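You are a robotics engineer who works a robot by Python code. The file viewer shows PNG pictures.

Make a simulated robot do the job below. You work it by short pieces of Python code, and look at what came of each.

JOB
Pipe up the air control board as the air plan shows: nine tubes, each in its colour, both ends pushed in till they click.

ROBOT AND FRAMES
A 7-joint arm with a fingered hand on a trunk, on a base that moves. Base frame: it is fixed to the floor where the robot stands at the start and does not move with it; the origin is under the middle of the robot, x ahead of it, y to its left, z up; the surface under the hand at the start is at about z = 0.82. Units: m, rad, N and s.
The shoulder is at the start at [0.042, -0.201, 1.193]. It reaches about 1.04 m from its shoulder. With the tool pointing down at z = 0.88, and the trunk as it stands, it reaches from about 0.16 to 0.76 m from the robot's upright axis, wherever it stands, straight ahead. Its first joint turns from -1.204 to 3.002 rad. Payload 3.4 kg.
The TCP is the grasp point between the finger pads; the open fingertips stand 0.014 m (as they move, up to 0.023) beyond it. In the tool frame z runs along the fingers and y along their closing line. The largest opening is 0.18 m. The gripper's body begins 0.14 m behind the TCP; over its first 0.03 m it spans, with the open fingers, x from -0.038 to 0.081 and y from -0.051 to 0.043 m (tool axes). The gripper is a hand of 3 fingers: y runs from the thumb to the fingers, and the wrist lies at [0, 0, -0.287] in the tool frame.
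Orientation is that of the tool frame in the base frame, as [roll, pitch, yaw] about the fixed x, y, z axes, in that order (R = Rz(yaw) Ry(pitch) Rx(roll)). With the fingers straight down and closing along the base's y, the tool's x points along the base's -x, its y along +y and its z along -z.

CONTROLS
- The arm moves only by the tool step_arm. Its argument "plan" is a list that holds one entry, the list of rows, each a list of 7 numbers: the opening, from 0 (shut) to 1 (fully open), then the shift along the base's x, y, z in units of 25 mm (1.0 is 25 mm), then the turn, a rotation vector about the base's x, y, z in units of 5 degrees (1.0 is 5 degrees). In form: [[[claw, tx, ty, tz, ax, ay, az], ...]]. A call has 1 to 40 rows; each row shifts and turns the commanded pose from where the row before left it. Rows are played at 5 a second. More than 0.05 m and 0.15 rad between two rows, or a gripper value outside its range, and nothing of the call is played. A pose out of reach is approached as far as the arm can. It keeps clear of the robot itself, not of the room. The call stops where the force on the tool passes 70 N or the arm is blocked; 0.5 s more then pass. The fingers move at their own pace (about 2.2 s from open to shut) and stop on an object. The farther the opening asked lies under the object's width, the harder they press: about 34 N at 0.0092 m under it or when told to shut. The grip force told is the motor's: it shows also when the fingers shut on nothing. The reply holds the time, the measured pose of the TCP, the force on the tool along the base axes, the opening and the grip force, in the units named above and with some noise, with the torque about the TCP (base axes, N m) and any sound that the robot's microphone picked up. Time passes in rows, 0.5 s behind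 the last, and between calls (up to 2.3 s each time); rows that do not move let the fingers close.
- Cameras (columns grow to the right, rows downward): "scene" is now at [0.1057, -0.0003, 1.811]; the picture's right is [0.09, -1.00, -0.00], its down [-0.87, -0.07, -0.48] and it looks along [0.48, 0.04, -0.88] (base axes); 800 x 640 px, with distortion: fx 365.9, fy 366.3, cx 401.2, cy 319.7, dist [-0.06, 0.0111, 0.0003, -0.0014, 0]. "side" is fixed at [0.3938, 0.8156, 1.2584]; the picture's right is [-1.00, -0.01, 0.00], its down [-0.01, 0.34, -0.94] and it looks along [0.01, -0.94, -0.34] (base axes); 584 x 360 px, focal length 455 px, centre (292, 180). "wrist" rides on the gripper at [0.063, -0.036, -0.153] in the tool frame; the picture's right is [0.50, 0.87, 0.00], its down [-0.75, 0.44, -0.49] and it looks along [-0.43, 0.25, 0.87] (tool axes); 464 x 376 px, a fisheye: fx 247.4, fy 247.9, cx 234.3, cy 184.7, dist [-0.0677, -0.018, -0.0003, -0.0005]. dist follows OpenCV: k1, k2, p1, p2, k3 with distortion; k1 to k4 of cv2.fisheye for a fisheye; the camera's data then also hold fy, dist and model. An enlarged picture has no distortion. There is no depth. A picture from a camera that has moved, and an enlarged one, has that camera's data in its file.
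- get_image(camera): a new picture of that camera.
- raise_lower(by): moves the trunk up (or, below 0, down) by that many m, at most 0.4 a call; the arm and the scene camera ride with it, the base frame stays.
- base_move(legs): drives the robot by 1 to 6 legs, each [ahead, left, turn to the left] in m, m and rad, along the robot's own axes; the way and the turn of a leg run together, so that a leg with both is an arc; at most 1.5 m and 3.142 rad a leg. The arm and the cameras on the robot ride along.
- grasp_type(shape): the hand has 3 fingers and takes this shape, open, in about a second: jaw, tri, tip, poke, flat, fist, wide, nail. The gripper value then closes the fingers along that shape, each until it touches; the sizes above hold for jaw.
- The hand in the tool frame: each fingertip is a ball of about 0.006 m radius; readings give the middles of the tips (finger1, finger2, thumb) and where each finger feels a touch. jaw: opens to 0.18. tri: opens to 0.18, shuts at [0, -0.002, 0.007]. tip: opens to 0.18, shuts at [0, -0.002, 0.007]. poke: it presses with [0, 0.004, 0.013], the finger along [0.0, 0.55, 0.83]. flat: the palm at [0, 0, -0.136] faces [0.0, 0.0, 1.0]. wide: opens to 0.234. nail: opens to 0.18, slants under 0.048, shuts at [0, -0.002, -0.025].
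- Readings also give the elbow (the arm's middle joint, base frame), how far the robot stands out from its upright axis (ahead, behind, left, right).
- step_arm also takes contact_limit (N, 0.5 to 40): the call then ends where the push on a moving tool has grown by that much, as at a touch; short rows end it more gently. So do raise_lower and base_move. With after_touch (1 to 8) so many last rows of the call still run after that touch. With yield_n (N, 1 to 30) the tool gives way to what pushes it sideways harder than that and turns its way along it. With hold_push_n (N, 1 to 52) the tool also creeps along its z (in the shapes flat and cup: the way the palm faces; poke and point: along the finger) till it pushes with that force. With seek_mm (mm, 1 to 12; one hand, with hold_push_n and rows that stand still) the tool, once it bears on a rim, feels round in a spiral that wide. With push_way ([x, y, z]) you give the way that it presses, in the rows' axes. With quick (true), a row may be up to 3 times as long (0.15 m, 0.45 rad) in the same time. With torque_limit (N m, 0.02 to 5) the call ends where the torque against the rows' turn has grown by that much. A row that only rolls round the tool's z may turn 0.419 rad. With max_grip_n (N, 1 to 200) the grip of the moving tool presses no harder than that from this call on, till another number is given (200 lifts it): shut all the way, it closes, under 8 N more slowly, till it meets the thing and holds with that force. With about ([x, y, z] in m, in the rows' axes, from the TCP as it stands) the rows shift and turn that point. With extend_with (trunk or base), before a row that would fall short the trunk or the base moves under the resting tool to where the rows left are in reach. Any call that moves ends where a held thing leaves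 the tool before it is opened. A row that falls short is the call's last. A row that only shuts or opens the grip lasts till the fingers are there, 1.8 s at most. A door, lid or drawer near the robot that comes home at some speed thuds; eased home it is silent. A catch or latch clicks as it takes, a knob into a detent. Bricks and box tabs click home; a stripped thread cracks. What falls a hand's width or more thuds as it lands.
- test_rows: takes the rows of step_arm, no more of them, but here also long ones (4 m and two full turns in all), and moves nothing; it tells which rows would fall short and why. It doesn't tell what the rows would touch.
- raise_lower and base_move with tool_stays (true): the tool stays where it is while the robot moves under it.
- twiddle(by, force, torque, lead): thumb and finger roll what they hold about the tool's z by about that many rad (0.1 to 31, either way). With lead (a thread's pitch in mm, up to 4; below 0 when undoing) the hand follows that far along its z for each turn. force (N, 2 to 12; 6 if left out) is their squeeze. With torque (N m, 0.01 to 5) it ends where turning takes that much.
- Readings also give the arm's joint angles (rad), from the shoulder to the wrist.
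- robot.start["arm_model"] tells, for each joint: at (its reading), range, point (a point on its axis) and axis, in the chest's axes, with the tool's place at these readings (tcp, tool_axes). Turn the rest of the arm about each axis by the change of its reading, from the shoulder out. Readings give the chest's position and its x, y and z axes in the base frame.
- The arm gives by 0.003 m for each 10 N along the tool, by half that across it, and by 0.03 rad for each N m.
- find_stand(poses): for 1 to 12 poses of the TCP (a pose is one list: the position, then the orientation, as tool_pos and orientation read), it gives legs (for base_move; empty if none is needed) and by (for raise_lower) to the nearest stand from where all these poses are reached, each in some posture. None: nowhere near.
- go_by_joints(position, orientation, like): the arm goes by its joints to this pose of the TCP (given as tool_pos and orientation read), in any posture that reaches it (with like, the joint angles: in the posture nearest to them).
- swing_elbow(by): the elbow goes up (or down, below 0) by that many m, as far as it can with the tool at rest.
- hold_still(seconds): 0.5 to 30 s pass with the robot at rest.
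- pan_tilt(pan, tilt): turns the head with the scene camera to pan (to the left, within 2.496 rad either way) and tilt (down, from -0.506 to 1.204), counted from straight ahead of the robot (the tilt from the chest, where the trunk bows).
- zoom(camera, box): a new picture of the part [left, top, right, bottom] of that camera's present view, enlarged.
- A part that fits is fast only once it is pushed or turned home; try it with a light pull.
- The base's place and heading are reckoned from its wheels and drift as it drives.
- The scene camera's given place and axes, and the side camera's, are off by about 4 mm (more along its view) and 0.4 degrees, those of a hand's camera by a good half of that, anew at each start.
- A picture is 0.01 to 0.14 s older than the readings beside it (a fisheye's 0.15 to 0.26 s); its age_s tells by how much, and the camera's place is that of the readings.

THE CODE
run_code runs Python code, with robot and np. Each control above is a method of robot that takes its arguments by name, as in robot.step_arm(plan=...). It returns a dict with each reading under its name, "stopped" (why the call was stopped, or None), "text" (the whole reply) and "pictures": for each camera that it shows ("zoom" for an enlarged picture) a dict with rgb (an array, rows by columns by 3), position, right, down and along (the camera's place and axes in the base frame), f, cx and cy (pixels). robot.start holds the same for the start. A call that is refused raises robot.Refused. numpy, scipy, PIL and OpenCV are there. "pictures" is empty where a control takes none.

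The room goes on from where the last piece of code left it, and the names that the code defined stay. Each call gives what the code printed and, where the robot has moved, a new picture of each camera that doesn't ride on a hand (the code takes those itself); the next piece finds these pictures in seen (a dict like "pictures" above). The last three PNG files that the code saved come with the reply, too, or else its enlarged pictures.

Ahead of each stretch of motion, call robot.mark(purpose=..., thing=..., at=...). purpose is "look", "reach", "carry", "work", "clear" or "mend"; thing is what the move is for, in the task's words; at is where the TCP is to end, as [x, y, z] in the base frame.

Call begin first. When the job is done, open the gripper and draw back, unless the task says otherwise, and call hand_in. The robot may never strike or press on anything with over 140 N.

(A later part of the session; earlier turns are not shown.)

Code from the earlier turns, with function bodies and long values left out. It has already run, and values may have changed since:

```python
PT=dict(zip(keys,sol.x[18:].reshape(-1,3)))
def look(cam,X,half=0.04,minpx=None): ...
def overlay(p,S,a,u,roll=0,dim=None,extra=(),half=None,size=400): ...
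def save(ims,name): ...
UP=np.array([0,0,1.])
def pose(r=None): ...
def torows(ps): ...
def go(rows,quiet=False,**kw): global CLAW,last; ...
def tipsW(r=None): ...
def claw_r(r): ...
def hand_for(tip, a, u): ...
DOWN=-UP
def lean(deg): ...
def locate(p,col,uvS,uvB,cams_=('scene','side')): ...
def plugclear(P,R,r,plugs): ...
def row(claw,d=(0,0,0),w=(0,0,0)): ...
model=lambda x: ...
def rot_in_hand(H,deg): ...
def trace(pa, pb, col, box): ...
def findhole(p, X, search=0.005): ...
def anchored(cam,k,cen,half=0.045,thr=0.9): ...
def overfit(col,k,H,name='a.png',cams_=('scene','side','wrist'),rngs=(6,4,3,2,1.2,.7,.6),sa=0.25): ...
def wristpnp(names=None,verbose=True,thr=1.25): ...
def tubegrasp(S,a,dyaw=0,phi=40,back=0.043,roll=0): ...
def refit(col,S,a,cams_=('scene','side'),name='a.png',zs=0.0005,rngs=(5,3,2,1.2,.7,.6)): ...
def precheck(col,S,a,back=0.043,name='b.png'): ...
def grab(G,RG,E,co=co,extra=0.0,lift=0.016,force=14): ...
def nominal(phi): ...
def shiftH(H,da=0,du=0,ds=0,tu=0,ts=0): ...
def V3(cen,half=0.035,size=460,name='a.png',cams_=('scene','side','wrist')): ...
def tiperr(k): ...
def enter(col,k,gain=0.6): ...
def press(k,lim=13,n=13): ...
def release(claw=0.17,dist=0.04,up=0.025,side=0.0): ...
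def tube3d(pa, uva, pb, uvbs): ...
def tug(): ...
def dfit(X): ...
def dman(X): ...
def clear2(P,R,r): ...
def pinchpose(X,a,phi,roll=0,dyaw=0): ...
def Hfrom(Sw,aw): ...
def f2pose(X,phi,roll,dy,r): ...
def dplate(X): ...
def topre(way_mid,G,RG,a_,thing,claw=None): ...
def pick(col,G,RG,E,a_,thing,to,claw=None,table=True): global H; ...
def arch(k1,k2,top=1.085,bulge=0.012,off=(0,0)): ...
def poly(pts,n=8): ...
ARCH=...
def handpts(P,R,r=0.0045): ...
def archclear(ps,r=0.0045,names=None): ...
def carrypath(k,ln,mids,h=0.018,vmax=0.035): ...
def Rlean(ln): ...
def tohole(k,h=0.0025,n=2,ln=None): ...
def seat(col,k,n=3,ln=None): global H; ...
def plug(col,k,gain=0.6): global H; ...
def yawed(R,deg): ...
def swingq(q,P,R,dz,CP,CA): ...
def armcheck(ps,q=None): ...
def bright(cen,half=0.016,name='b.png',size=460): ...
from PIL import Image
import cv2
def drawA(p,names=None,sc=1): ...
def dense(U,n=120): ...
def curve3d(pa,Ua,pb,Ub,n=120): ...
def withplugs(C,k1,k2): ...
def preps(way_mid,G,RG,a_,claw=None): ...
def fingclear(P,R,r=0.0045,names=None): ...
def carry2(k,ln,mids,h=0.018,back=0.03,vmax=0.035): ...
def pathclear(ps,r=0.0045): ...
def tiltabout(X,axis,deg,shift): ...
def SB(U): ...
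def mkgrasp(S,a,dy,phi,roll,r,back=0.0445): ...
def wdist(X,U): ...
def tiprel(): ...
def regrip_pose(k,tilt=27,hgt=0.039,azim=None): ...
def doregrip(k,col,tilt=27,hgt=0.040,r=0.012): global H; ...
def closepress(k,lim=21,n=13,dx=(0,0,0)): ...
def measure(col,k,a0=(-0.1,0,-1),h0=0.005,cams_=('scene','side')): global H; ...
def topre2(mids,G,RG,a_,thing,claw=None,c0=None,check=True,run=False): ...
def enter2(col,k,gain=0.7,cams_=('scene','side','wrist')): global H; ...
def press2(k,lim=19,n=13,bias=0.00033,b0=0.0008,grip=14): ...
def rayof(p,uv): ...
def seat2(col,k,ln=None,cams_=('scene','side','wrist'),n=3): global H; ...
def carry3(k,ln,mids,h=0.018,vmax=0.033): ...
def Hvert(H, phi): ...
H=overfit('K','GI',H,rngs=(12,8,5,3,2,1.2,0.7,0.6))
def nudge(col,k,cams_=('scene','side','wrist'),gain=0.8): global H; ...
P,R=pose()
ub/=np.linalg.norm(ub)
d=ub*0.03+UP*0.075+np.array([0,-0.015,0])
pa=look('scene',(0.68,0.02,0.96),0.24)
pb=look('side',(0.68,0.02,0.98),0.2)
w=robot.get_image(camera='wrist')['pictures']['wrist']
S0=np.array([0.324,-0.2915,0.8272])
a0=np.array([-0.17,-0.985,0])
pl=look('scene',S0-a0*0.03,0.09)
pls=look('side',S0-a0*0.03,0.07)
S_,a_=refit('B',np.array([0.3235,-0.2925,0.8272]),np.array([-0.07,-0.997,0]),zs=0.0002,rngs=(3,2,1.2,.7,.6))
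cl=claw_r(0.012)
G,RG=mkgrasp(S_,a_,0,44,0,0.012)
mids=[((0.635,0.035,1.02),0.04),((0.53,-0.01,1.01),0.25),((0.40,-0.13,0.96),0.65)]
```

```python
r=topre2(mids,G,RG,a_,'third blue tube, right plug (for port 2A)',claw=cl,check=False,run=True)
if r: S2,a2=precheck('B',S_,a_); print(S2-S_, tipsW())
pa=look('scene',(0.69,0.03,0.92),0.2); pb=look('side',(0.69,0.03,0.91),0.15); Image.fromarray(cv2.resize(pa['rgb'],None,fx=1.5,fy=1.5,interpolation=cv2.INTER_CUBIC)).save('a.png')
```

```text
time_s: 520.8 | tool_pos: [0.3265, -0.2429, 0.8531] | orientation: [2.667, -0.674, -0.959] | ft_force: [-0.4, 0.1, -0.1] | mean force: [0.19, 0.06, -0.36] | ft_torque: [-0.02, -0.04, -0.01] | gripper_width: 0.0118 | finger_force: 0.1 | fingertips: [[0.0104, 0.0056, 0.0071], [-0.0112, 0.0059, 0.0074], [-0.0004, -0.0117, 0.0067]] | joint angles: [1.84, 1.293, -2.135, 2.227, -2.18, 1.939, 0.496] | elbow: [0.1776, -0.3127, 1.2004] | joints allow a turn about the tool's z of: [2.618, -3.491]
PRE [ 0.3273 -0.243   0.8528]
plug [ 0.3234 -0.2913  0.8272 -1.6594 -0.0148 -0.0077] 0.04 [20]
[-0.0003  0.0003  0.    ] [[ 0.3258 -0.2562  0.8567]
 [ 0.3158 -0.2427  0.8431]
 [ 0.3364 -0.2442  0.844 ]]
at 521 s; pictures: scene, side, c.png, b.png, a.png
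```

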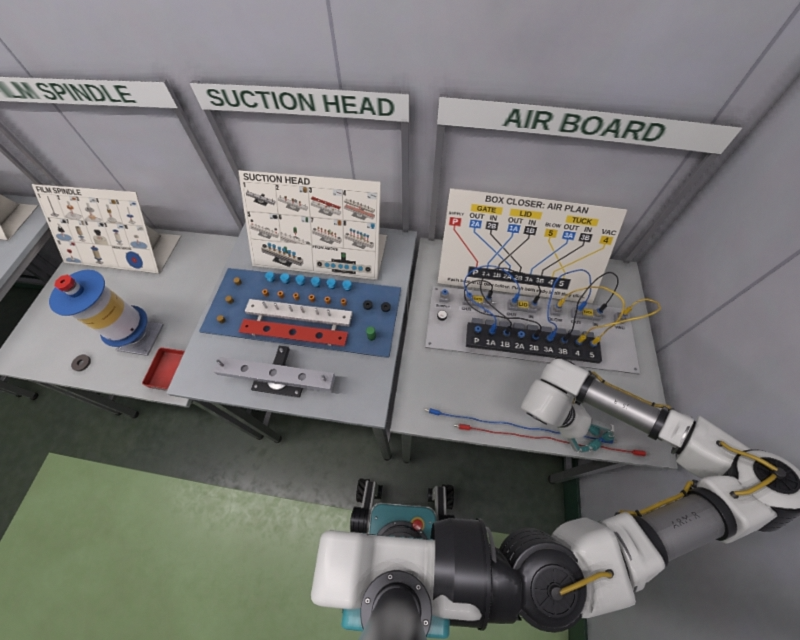

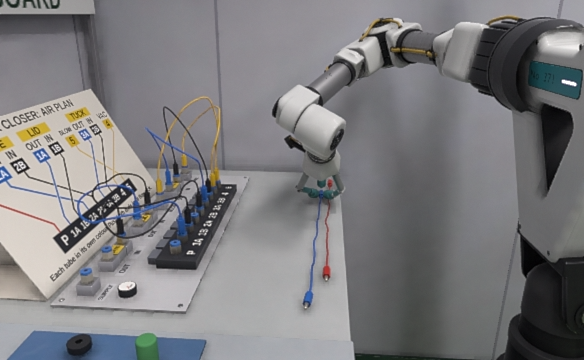

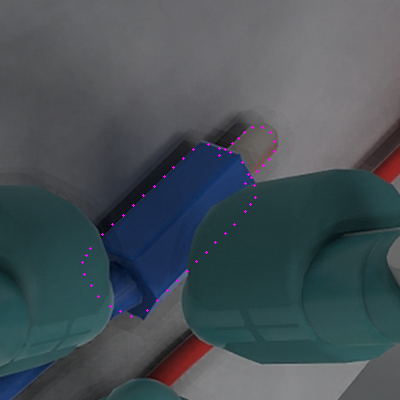

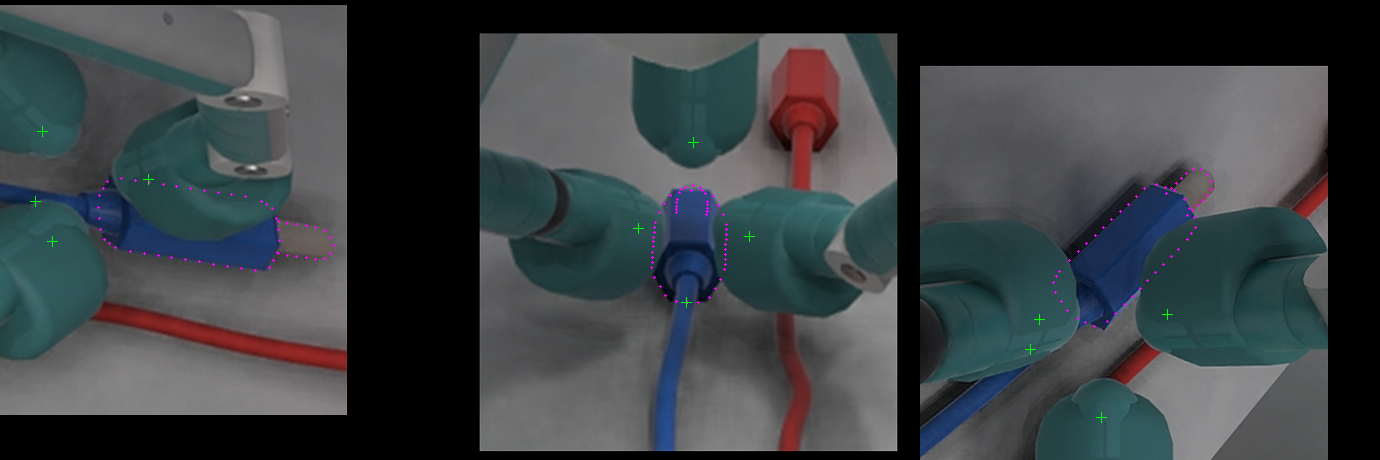

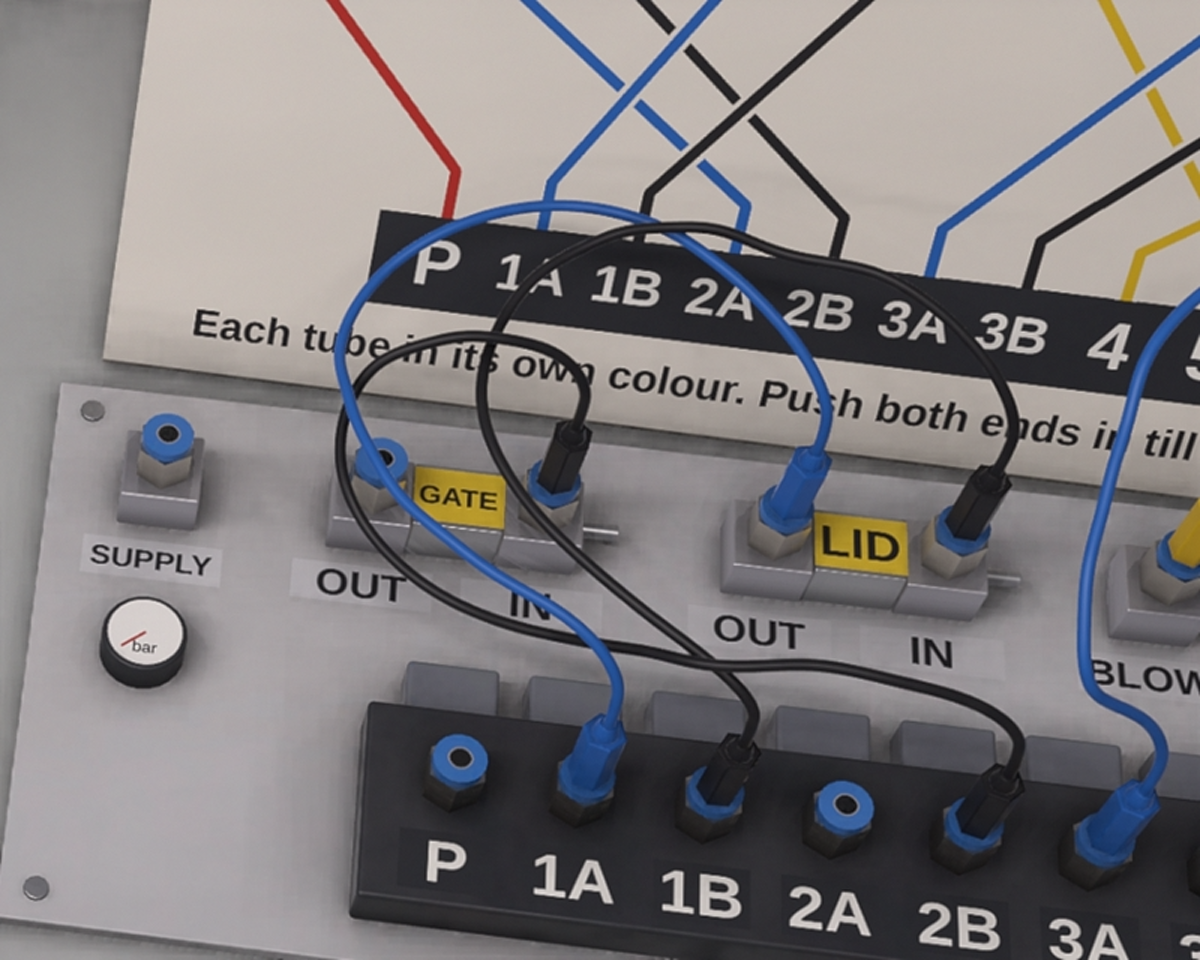

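```python
E=np.array([0.0,-0.0003,0])
pick('B',G,RG,E,a_,'blue tube to port 2A','2A',claw=cl)
print(H)
pa=look('scene',(0.69,0.03,0.92),0.2); pb=look('side',(0.69,0.03,0.91),0.15); Image.fromarray(cv2.resize(pb['rgb'],None,fx=2,fy=2,interpolation=cv2.INTER_CUBIC)).save('c.png')
```

```text
down [0.3279, -0.2441, 0.8371] [-0.4, 0.4, 0.1] [[0.3273, -0.2574, 0.8407], [0.3171, -0.244, 0.8272], [0.3388, -0.2447, 0.8271]] []
shut [0.3281, -0.2442, 0.8347] [2.7, -0.1, 6.9] [[0.3258, -0.2526, 0.8325], [0.3217, -0.2493, 0.8283], [0.3312, -0.2491, 0.8284]] [None, None, [0.3298, -0.2498, 0.8262]]
up [0.3282, -0.2409, 0.8707] [[0.0029, 0.0036, 0.0077], [-0.0042, 0.0044, 0.0089], [-0.0004, -0.0048, 0.0076]]
plug [ 0.3229 -0.2901  0.8557] [-0.07  -0.983 -0.169] roll 0.21 0.02 [19, 0, 16]
tips (along,up,side) [[-0.0425, 0.0056, -0.0001], [-0.0447, 0.0002, 0.0041], [-0.0465, -0.0001, -0.0058]] phi 34.3
{'S': array([0.0195, 0.0134, 0.046 ]), 'a': array([0.4876, 0.2822, 0.8262]), 'u': array([ 0.7155,  0.4131, -0.5634])}
at 525 s; pictures: scene, side, b.png, a.png, c.png
```

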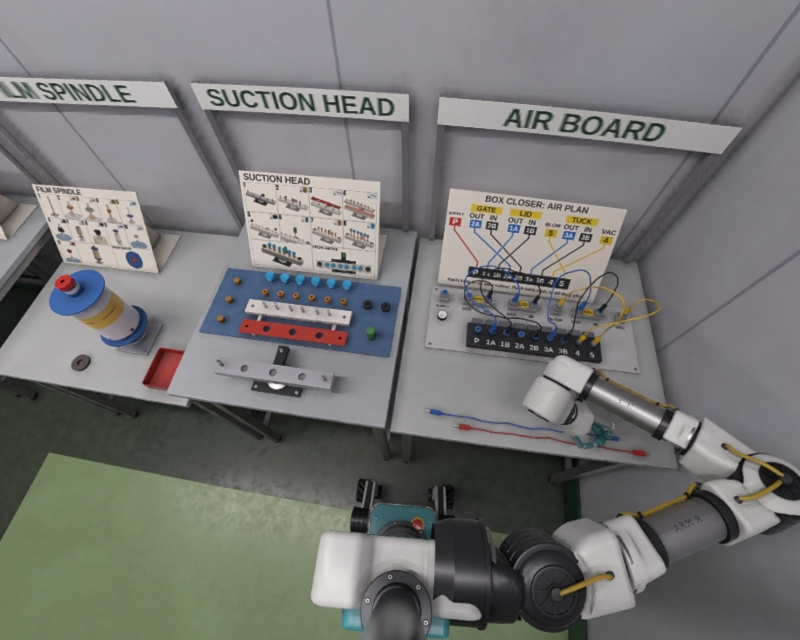

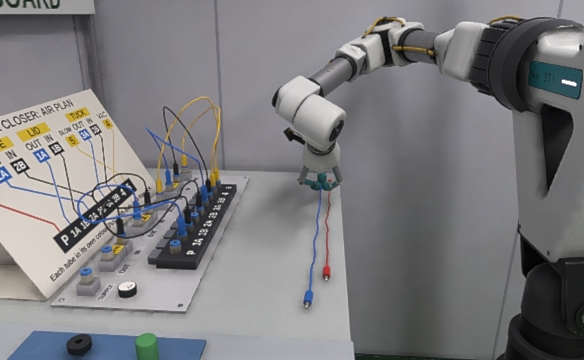

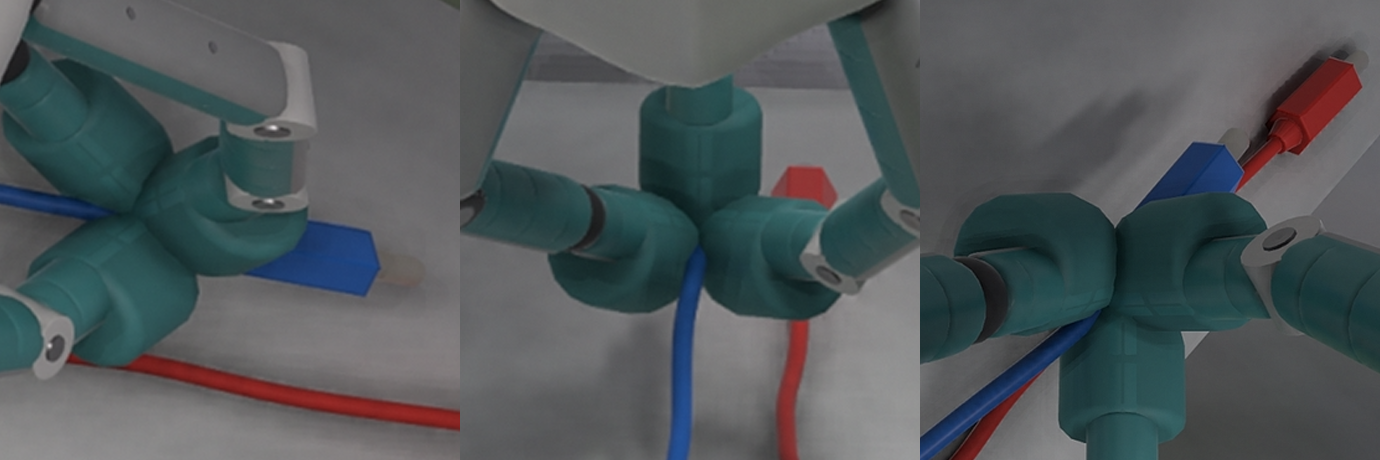

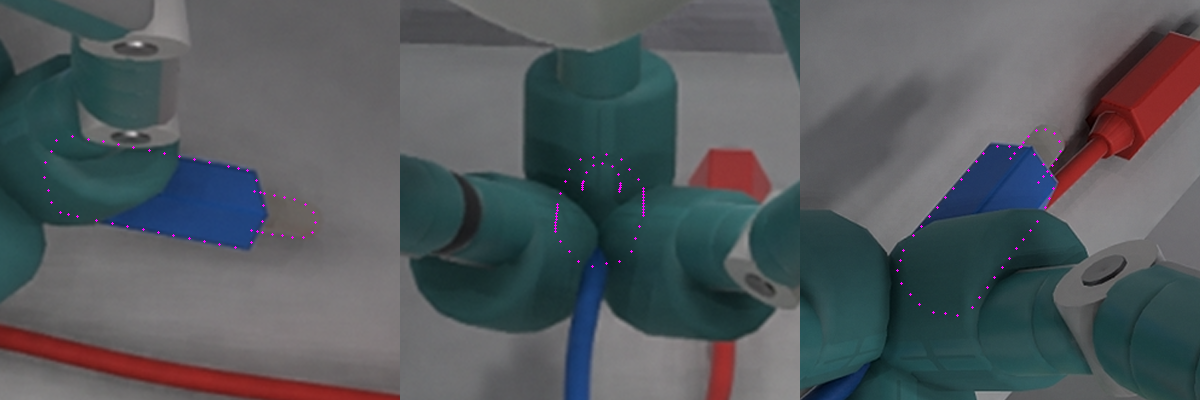

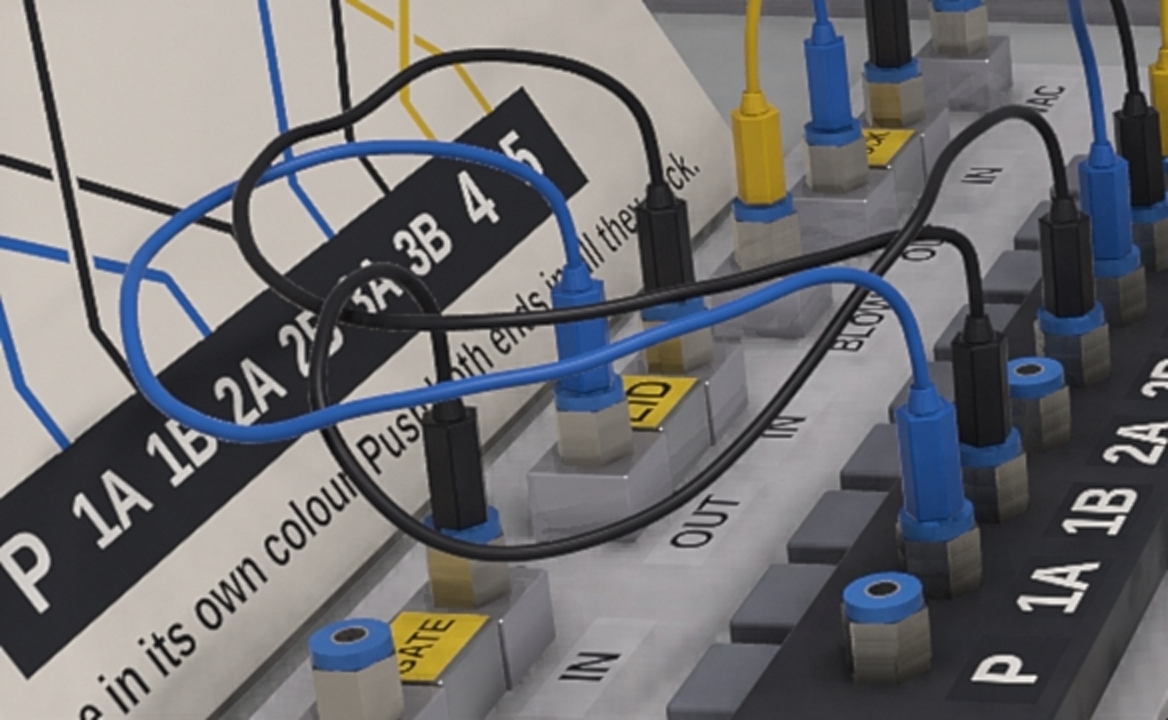

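```python
Ea=np.array([(608,718),(617,685),(595,643),(545,603),(470,558),(400,495),(355,420),(340,350),(370,285),(440,232),(540,207),(620,212),(700,250),(770,315),(815,375),(824,415),(815,450)])/1.5
Eb=np.array([(921,388),(912,330),(880,285),(830,274),(750,303),(600,357),(480,385),(350,410),(250,435),(175,408),(132,330),(145,250),(220,192),(330,155),(430,147),(520,170),(562,215),(576,265)])/2
Ec=curve3d(pa,Ea,pb,Eb); ARCH['e']=withplugs(Ec,'1A','LO'); print(Ec[::4].round(3))
Da=np.array([(745,738),(750,705),(715,668),(650,620),(560,540),(500,465),(482,390),(500,320),(560,258),(640,230),(710,230),(790,255),(880,275),(960,330),(1005,400),(1008,440),(995,468)])/1.5
Db=np.array([(977,318),(972,262),(945,233),(890,242),(780,272),(620,308),(480,323),(350,315),(280,285),(243,230),(255,175),(300,132),(360,108),(420,68),(490,55),(580,72),(640,115),(658,185)])/2
Dc=curve3d(pa,Da,pb,Db); ARCH['d']=withplugs(Dc,'1B','LI'); print(Dc[::4].round(3))
Fa=np.array([(1008,768),(1017,738),(985,705),(900,678),(810,664),(720,666),(620,648),(510,625),(420,578),(360,510),(341,440),(360,380),(420,345),(490,336),(550,348),(582,385),(577,422)])/1.5
Fb=np.array([(1063,200),(1052,140),(1015,112),(965,140),(925,210),(870,285),(790,395),(690,490),(580,540),(490,552),(400,520),(335,450),(318,370),(335,300),(380,270),(425,300),(442,350),(447,400)])/2
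Fc=curve3d(pa,Fa,pb,Fb); ARCH['f']=withplugs(Fc,'2B','GI'); print(Fc[::4].round(3))
for ln in (-15,0,15):
    for h in (0.018,-0.013):
        Ph,Rh=hand_for(PT['2A']+UP*h,DOWN,lean(ln))
        print(ln,h,fingclear(Ph,Rh))
```

```text
res mm [0.7 1.3 1.7] len 0.412
[[ 0.61   0.025  0.905]
 [ 0.623  0.039  0.937]
 [ 0.643  0.07   0.94 ]
 [ 0.668  0.095  0.938]
 [ 0.696  0.11   0.937]
 [ 0.729  0.114  0.93 ]
 [ 0.762  0.098  0.936]
 [ 0.777  0.064  0.947]
 [ 0.781  0.025  0.947]
 [ 0.764 -0.006  0.948]
 [ 0.737 -0.034  0.939]
 [ 0.719 -0.049  0.909]]
res mm [0.5 1.2 1.7] len 0.419
[[ 0.606 -0.018  0.905]
 [ 0.622  0.001  0.929]
 [ 0.644  0.03   0.932]
 [ 0.67   0.055  0.935]
 [ 0.699  0.067  0.936]
 [ 0.731  0.065  0.937]
 [ 0.762  0.041  0.947]
 [ 0.769  0.004  0.954]
 [ 0.763 -0.035  0.951]
 [ 0.75  -0.071  0.953]
 [ 0.728 -0.101  0.936]
 [ 0.717 -0.109  0.901]]
res mm [0.4 1.1 2.6] len 0.443
[[ 0.601 -0.1    0.905]
 [ 0.609 -0.079  0.934]
 [ 0.622 -0.056  0.925]
 [ 0.628 -0.031  0.915]
 [ 0.621  0.009  0.927]
 [ 0.638  0.028  0.905]
 [ 0.652  0.063  0.895]
 [ 0.673  0.09   0.892]
 [ 0.697  0.106  0.9  ]
 [ 0.717  0.109  0.922]
 [ 0.728  0.083  0.941]
 [ 0.729  0.044  0.939]
 [ 0.725  0.03   0.903]]
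-15 0.018 {'a': [44, 47, 9, 91, 124], 'f': [9, 8, 7, 125, 163]}
-15 -0.013 {'a': [62, 66, -3, 69, 106], 'd': [39, 21, 41, 121, 186], 'f': [21, 11, 0, 101, 141]}
0 0.018 {'a': [47, 48, 14, 99, 133], 'f': [10, 7, 8, 128, 168]}
0 -0.013 {'a': [65, 66, 7, 79, 117], 'd': [37, 18, 41, 115, 179], 'f': [21, 9, 5, 104, 148]}
15 0.018 {'a': [48, 48, 20, 106, 143], 'f': [10, 7, 9, 128, 172]}
15 -0.013 {'a': [67, 66, 18, 87, 128], 'd': [35, 19, 41, 108, 171], 'f': [21, 6, 9, 104, 154]}
at 525 s; pictures: none, as the robot has not moved
```

```python
ps=carry2('2A',4,[((0.36,-0.215,0.925),0.28),((0.465,-0.115,0.968),0.8)],back=0.04)
pathclear(ps); archclear(ps); q=armcheck(ps)
r=go(torows(ps)+[row(0)]*2)
H=overfit('B','2A',H,rngs=(12,8,5,3,2,1.2,0.7,0.6)); print(tiprel())
pa=look('scene',(0.55,0.02,0.9),0.26); pb=look('side',(0.6,-0.05,0.94),0.16); save([pa['rgb'],cv2.resize(pb['rgb'],None,fx=1.3,fy=1.3)],'b.png')
```

```text
19 [ 0.597 -0.06   0.95 ] [ 0.604 -0.059  0.886] {'a': [47, 48, 15, 101, 135], 'f': [10, 7, 8, 128, 169]}
20 {('a', 'fing'): (0.015, 19), ('d', 'fing'): (0.039, 19), ('f', 'fing'): (0.007, 19)}
{} q [ 1.93  1.21 -1.83  1.99 -1.98  1.18  2.06] q6max 1.97 elbow [ 0.2   -0.302  1.229]
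time_s: 529.9 | tool_pos: [0.5972, -0.0604, 0.9525] | orientation: [-2.814, 0.512, -2.669] | ft_force: [-0.1, 0.3, -0.2] | mean force: [-0.21, -0.2, -0.62] | ft_torque: [0.0, 0.0, 0.02] | gripper_width: 0.0001 | finger_force: 6.4 | fingertips: [[0.0024, 0.0028, 0.008], [-0.0041, 0.005, 0.0093], [-0.0004, -0.0048, 0.0076]] | joint angles: [1.95, 1.216, -1.848, 2.012, -1.979, 1.189, 2.07] | elbow: [0.199, -0.2999, 1.2345] | joints allow a turn about the tool's z of: [0.873, -5.061]
scene hole shift mm [ 0.1 -0. ] score 1.87
side hole shift mm [0.1 0.1] score 1.19
wrist hole shift mm [ 0.3 -1.2] score 1.86
tip-hole mm [-2.9 -1.4 21.3] axis [-0.094 -0.042 -0.995] fit 0.09 [7, 22, 17] [-0.001 -0.002  0.001  0.089 -0.058 -0.094]
[[-41.4   7.2  -1.9]
 [-43.6   2.9   3.2]
 [-45.4   2.6  -7.3]]
at 530 s; pictures: scene, side, a.png, b.png
```

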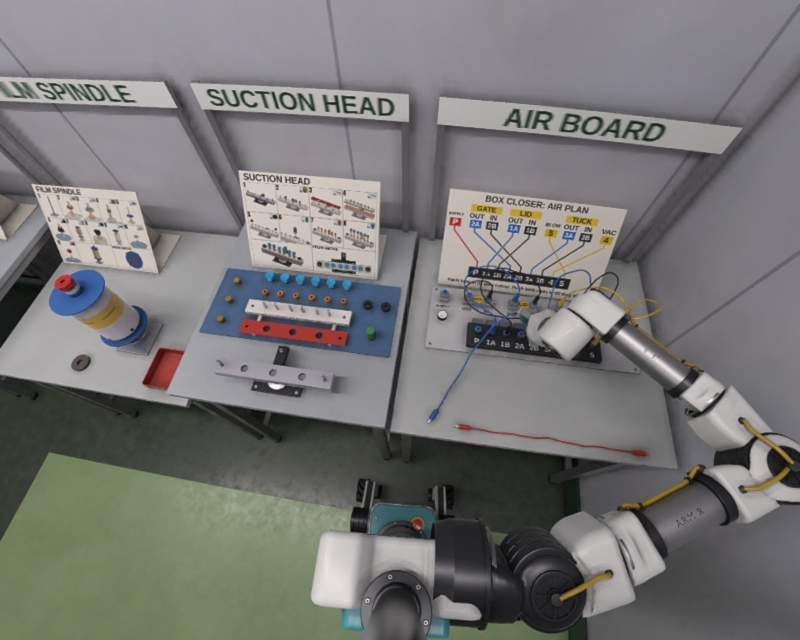

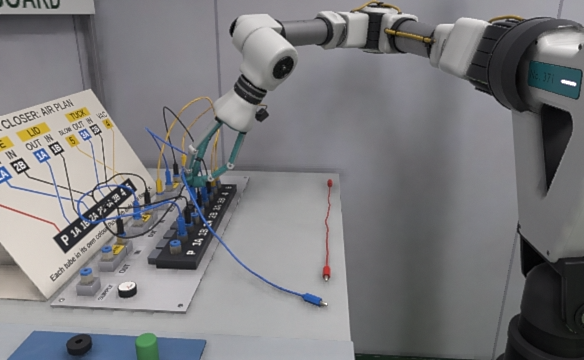

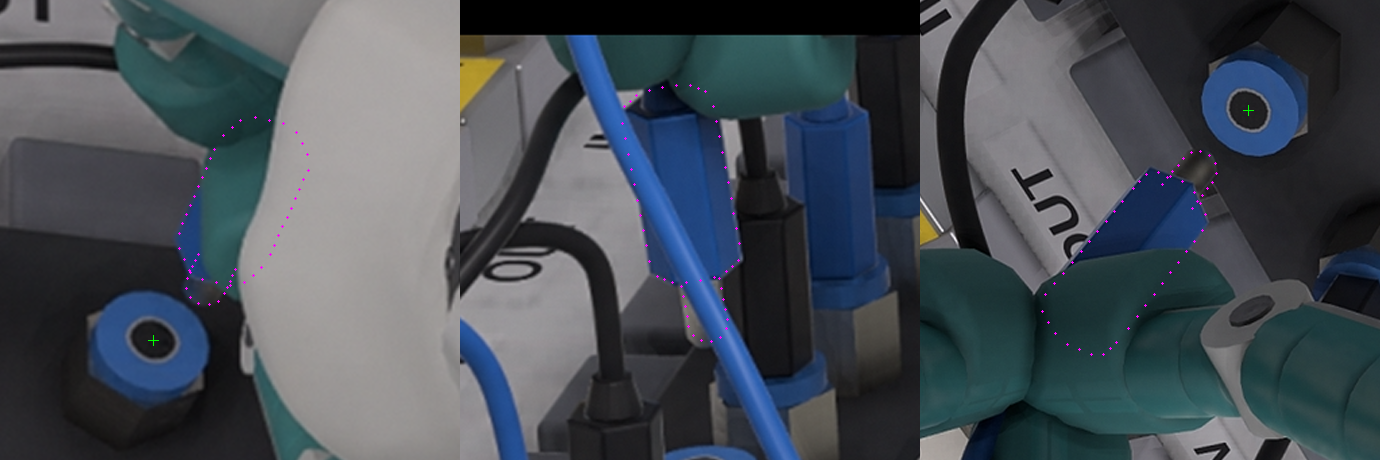

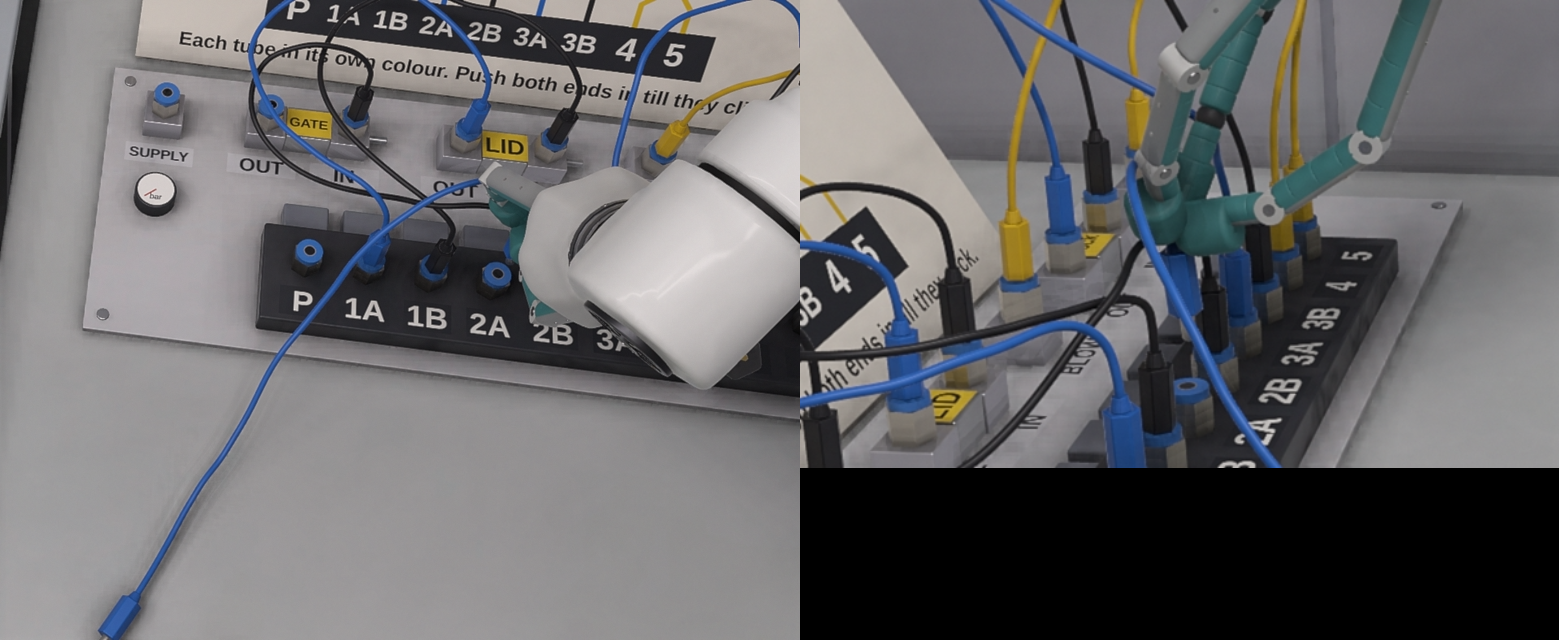

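```python
ok=seat2('B','2A',ln=4,cams_=('side','wrist','scene'))
```

```text
[0.594, -0.0614, 0.9318] None
side hole shift mm [-2.1  0.4] score 0.38
wrist hole shift mm [ 0.6 -2.8] score 1.26
scene hole shift mm [-0.4  1. ] score 0.68
tip-hole mm [-0.3  1.2  2.8] axis [ 0.021  0.01  -1.   ] fit 0.07 [21, 18, 9] [-0.002  0.001  0.    -0.026  0.013 -0.093]
[[-40.    5.9  -2.1]
 [-42.    1.5   2.9]
 [-44.    1.2  -7.5]]
time_s: 533.7 | tool_pos: [0.595, -0.0625, 0.9233] | orientation: [-2.814, 0.61, -2.673] | ft_force: [-0.5, 1.0, -0.1] | ft_torque: [-0.04, -0.03, 0.03] | gripper_width: 0.0001 | finger_force: 11.6 | fingertips: [[0.0024, 0.0028, 0.008], [-0.0041, 0.0047, 0.0077], [-0.0004, -0.0048, 0.0076]] | joint angles: [1.874, 1.279, -1.855, 2.08, -2.126, 1.073, 2.173] | elbow: [0.1808, -0.309, 1.2138] | joints allow a turn about the tool's z of: [0.873, -5.236] | stopped in row 9: the force on the tool changed by as much as was asked; the commanded pose now lies on the row's line, as far along as the tool got
depth 5.727064634558521
side hole shift mm [ 1.3 -0. ] score 0.65
wrist hole shift mm [ 0.4 -3.3] score 0.51
scene hole shift mm [2.1 2.1] score 0.28
tip-hole mm [ 1.6 -0.9 -8. ] axis [ 0.065 -0.003 -0.998] fit 0.21 [18, 17, 7] [ 0.002  0.001 -0.001 -0.046 -0.007 -0.19 ]
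[[-42.6   4.4  -1.7]
 [-45.8   0.7   3.1]
 [-46.2  -0.5  -7. ]]
time_s: 536.5 | tool_pos: [0.5912, -0.0606, 0.9101] | orientation: [-2.805, 0.628, -2.665] | ft_force: [1.2, 0.4, 15.8] | ft_torque: [0.0, -0.17, 0.0] | gripper_width: 0.0001 | finger_force: 14.4 | fingertips: [[-0.0006, 0.0016, 0.0058], [-0.0055, 0.002, 0.0078], [-0.0004, -0.0048, 0.0076]] | joint angles: [1.834, 1.285, -1.859, 2.093, -2.182, 1.042, 2.206] | elbow: [0.1817, -0.3116, 1.2113] | joints allow a turn about the tool's z of: [0.873, -5.411] | heard: snap
snap True
tug [0.592, -0.0612, 0.9154] [0.5, 1.0, -3.4] stopped in row 6: the force on the tool changed by as much as was asked; the commanded pose now lies on the row's line, as far along as the tool got
at 539 s; pictures: scene, side, a.png, c.png, b.png
```

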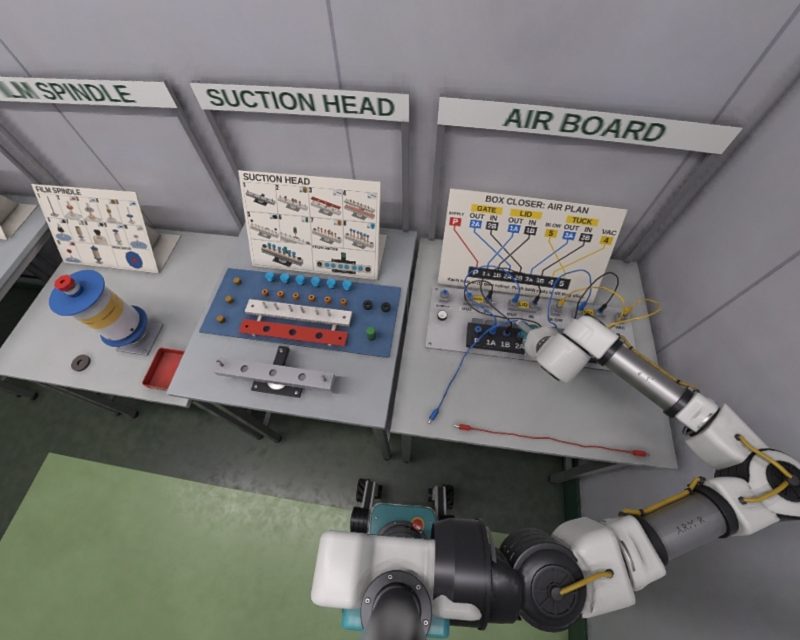

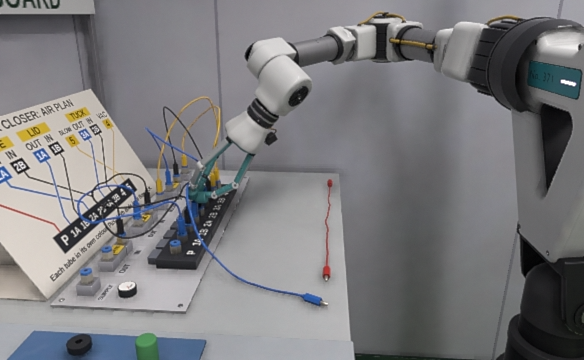

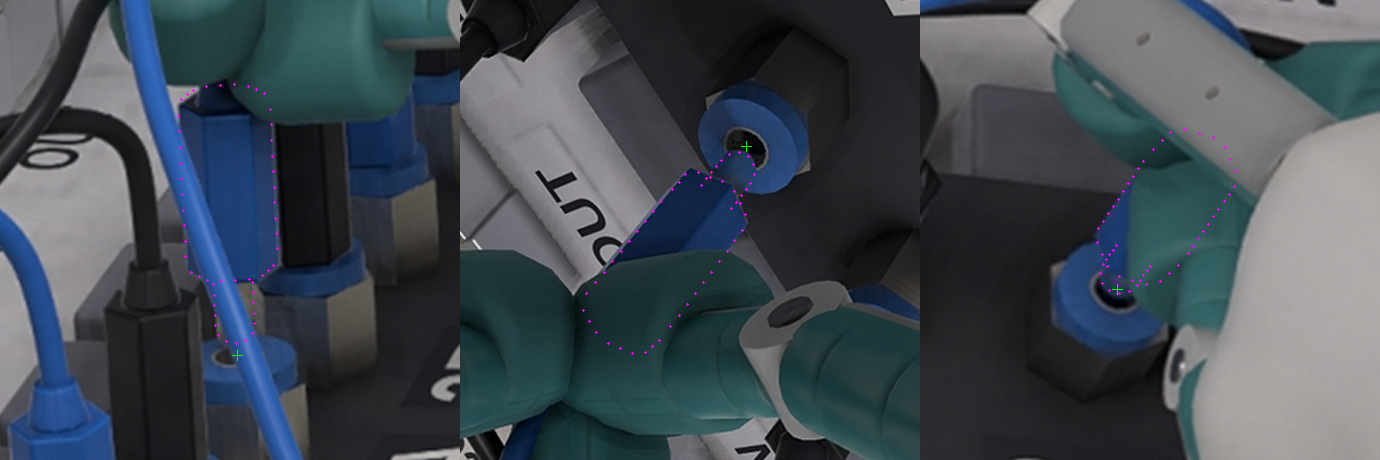

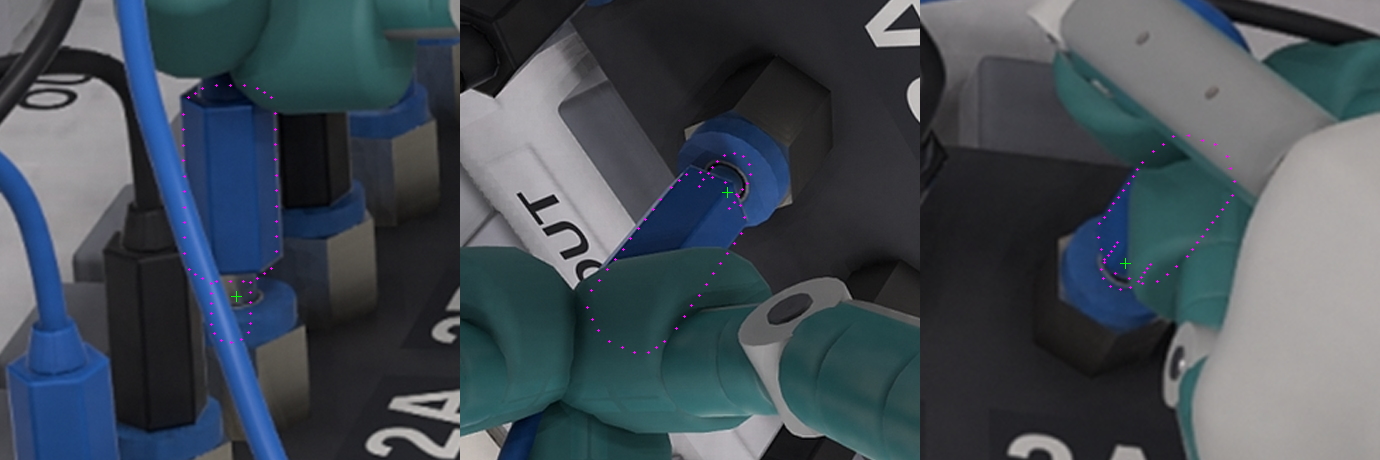

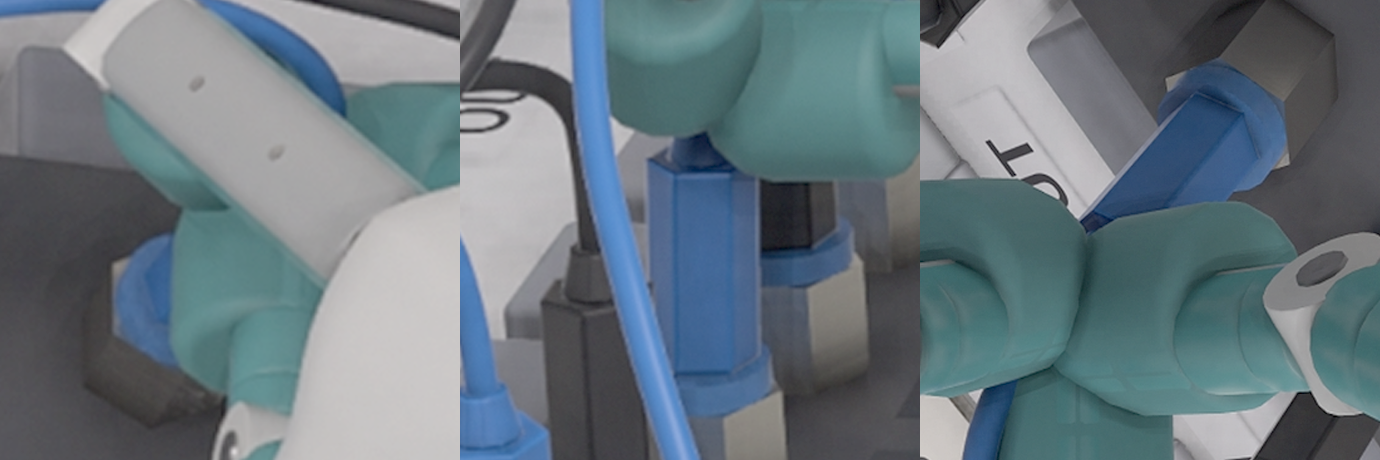

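```python
r=release(claw=0.14,dist=0.04,up=0.03)
pl=look('scene',(0.38,0.17,0.827),0.09); pls=look('side',(0.38,0.17,0.827),0.09)
save([pl['rgb'],pls['rgb']],'b.png')
pa=look('scene',(0.66,0.03,0.92),0.22); pb=look('side',(0.66,0.03,0.92),0.17); save([drawA(pa),drawA(pb,sc=1.3)],'c.png')
```

```text
released [0.5492, -0.0552, 0.9439] [0.3, 0.2, -0.1] None False
at 542 s; pictures: scene, side, b.png, c.png
```

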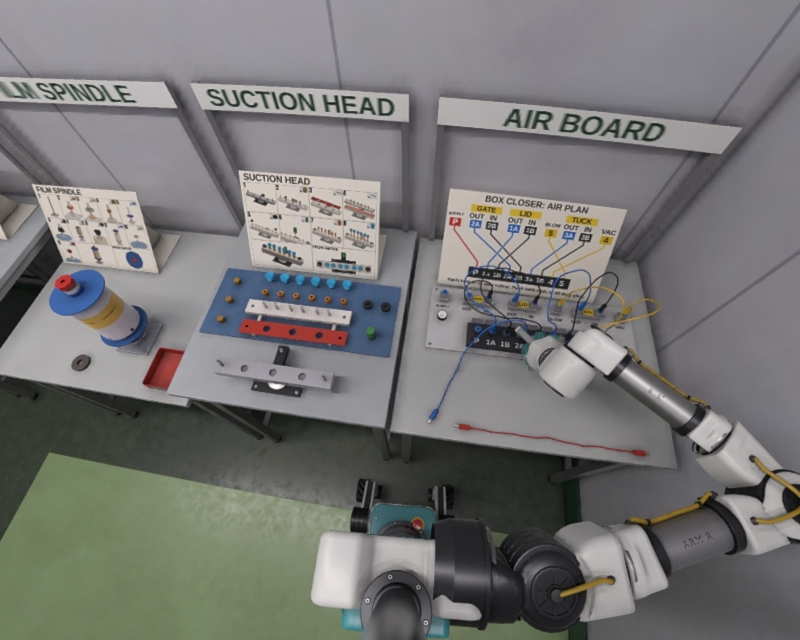

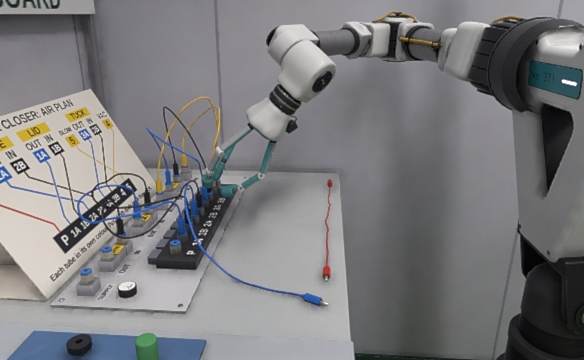

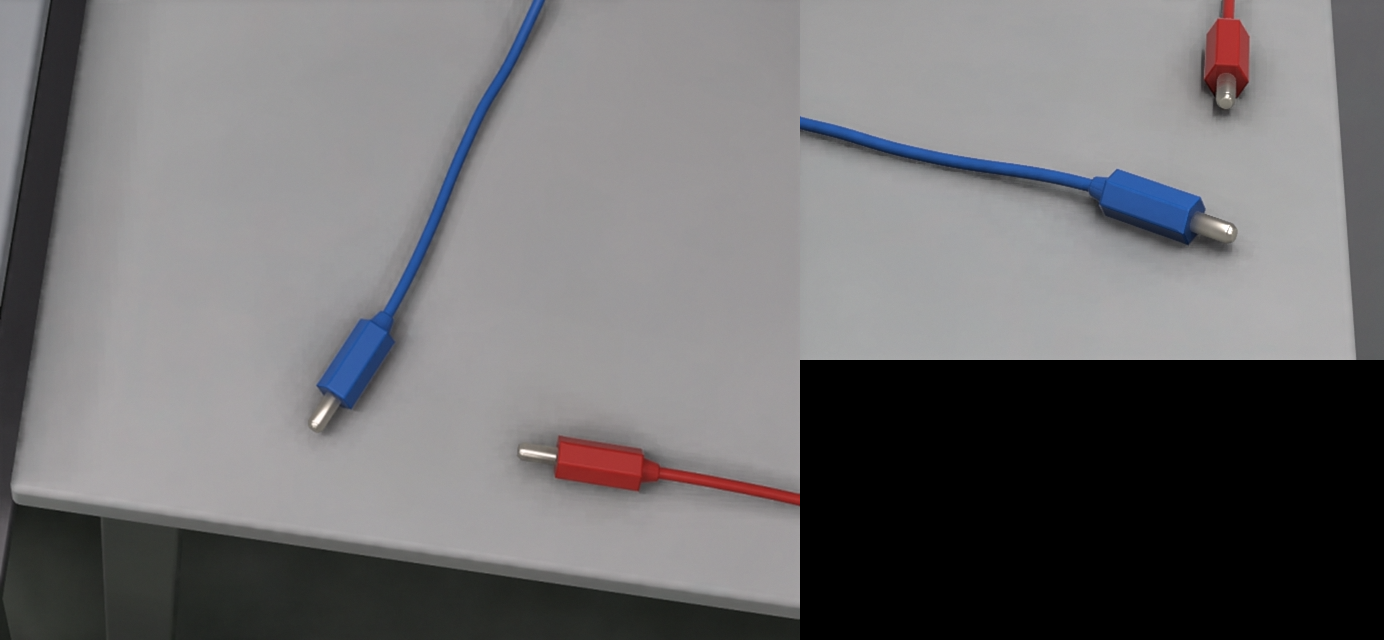

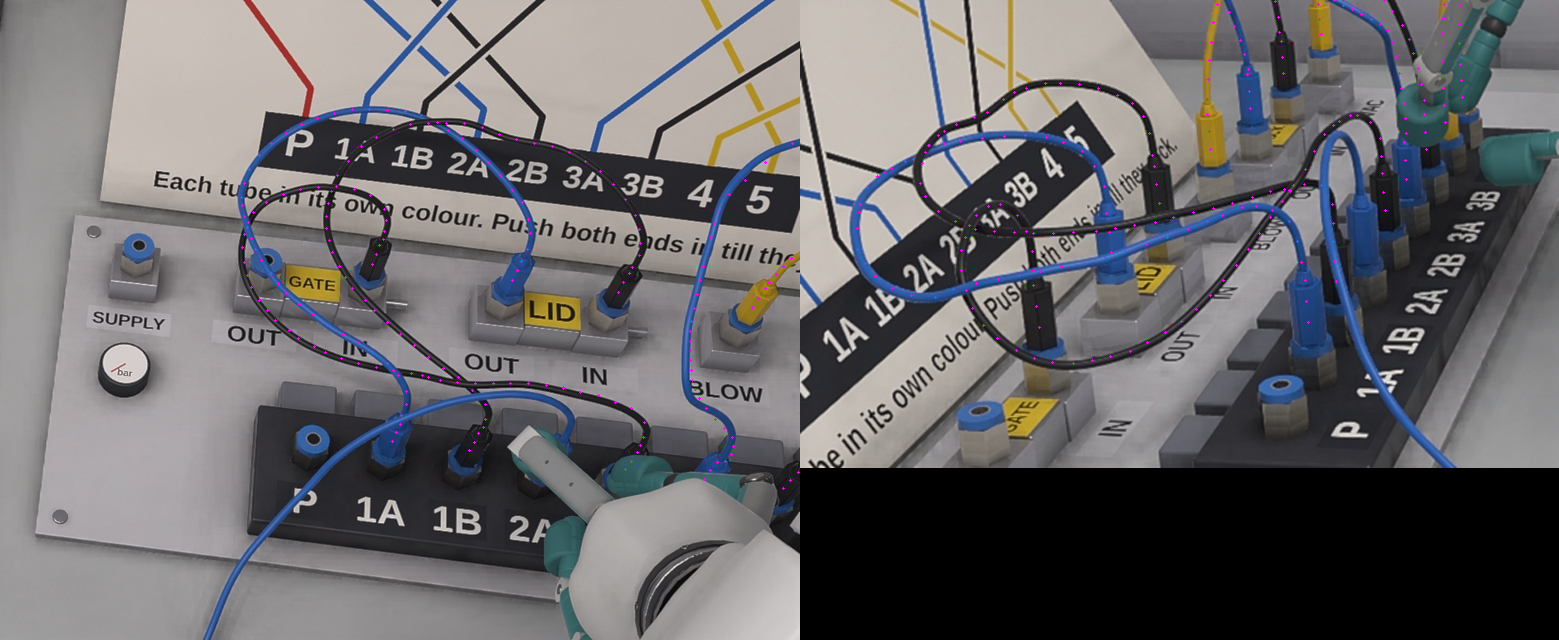

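```python
S_,a_,ims=locate(pl,'B',(313,430),(388,314))
S_,a_=refit('B',S_,a_,rngs=(3,2,1.2,.7,.6))
side_poly=[(1095-800,186),(1040-800,173),(960-800,162),(900-800,148),(850-800,133),(800-800,123)]
for uv in [(396,296),(408,275),(430,225)]: print(tube3d(pl,uv,pls,side_poly))
print(S_-a_*0.0445)
G,RG=mkgrasp(S_,a_,2,45,0,0.0135); print(G,clear2(G,RG,0.0135).min(),fingclear(G,RG,0.0135))
mids=[((0.495,-0.01,0.965),0.22),((0.43,0.10,0.945),0.66)]
r=topre2(mids,G,RG,a_,'third blue tube, left plug (for GATE OUT)',check=True,run=True)
if r: S2,a2=precheck('B',S_,a_); print(S2-S_, tipsW())
```

```text
[ 0.3508  0.1911  0.8282  2.5892 -0.0317 -0.3016] 0.17 [30, 24]
plug [ 0.3508  0.1911  0.8283  2.5925 -0.0288 -0.3143] 0.2 [29, 25]
(np.float64(0.18189549066165728), array([0.3872, 0.1706, 0.8275]))
(np.float64(0.44613006332819377), array([0.395 , 0.1666, 0.827 ]))
(np.float64(0.5795325405605684), array([0.414 , 0.1592, 0.825 ]))
[0.3887 0.1679 0.8283]
[0.3906 0.1668 0.8369] 0.0857 {}
15 {}
{('e', 'fore'): (0.033, 14), ('d', 'fore'): (0.038, 14), ('f', 'fore'): (0.04, 14)} q [ 1.51  0.76 -1.84  1.52 -0.9   1.49  2.18] q6max 1.52 elbow [ 0.337 -0.193  1.142]
time_s: 544.8 | tool_pos: [0.3894, 0.1676, 0.854] | orientation: [2.676, -0.657, -2.969] | ft_force: [0.6, 0.5, 0.0] | mean force: [-0.16, -0.19, -0.28] | ft_torque: [0.01, 0.03, 0.01] | gripper_width: 0.0152 | finger_force: 0.0 | fingertips: [[0.0123, 0.0075, 0.0066], [-0.0119, 0.007, 0.0069], [0.0001, -0.0143, 0.0065]] | joint angles: [1.52, 0.761, -1.848, 1.555, -0.902, 1.471, 2.197] | elbow: [0.3386, -0.1937, 1.1491] | joints allow a turn about the tool's z of: [0.873, -5.411]
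PRE [0.3923 0.1658 0.8529]
plug [ 0.3503  0.1886  0.8272  2.6054 -0.0028 -0.    ] 0.04 [22]
[-0.0005 -0.0025 -0.0011] [[0.3766 0.1752 0.8595]
 [0.3953 0.1781 0.8443]
 [0.3837 0.1566 0.8444]]
at 545 s; pictures: scene, side, a.png, c.png, b.png
```

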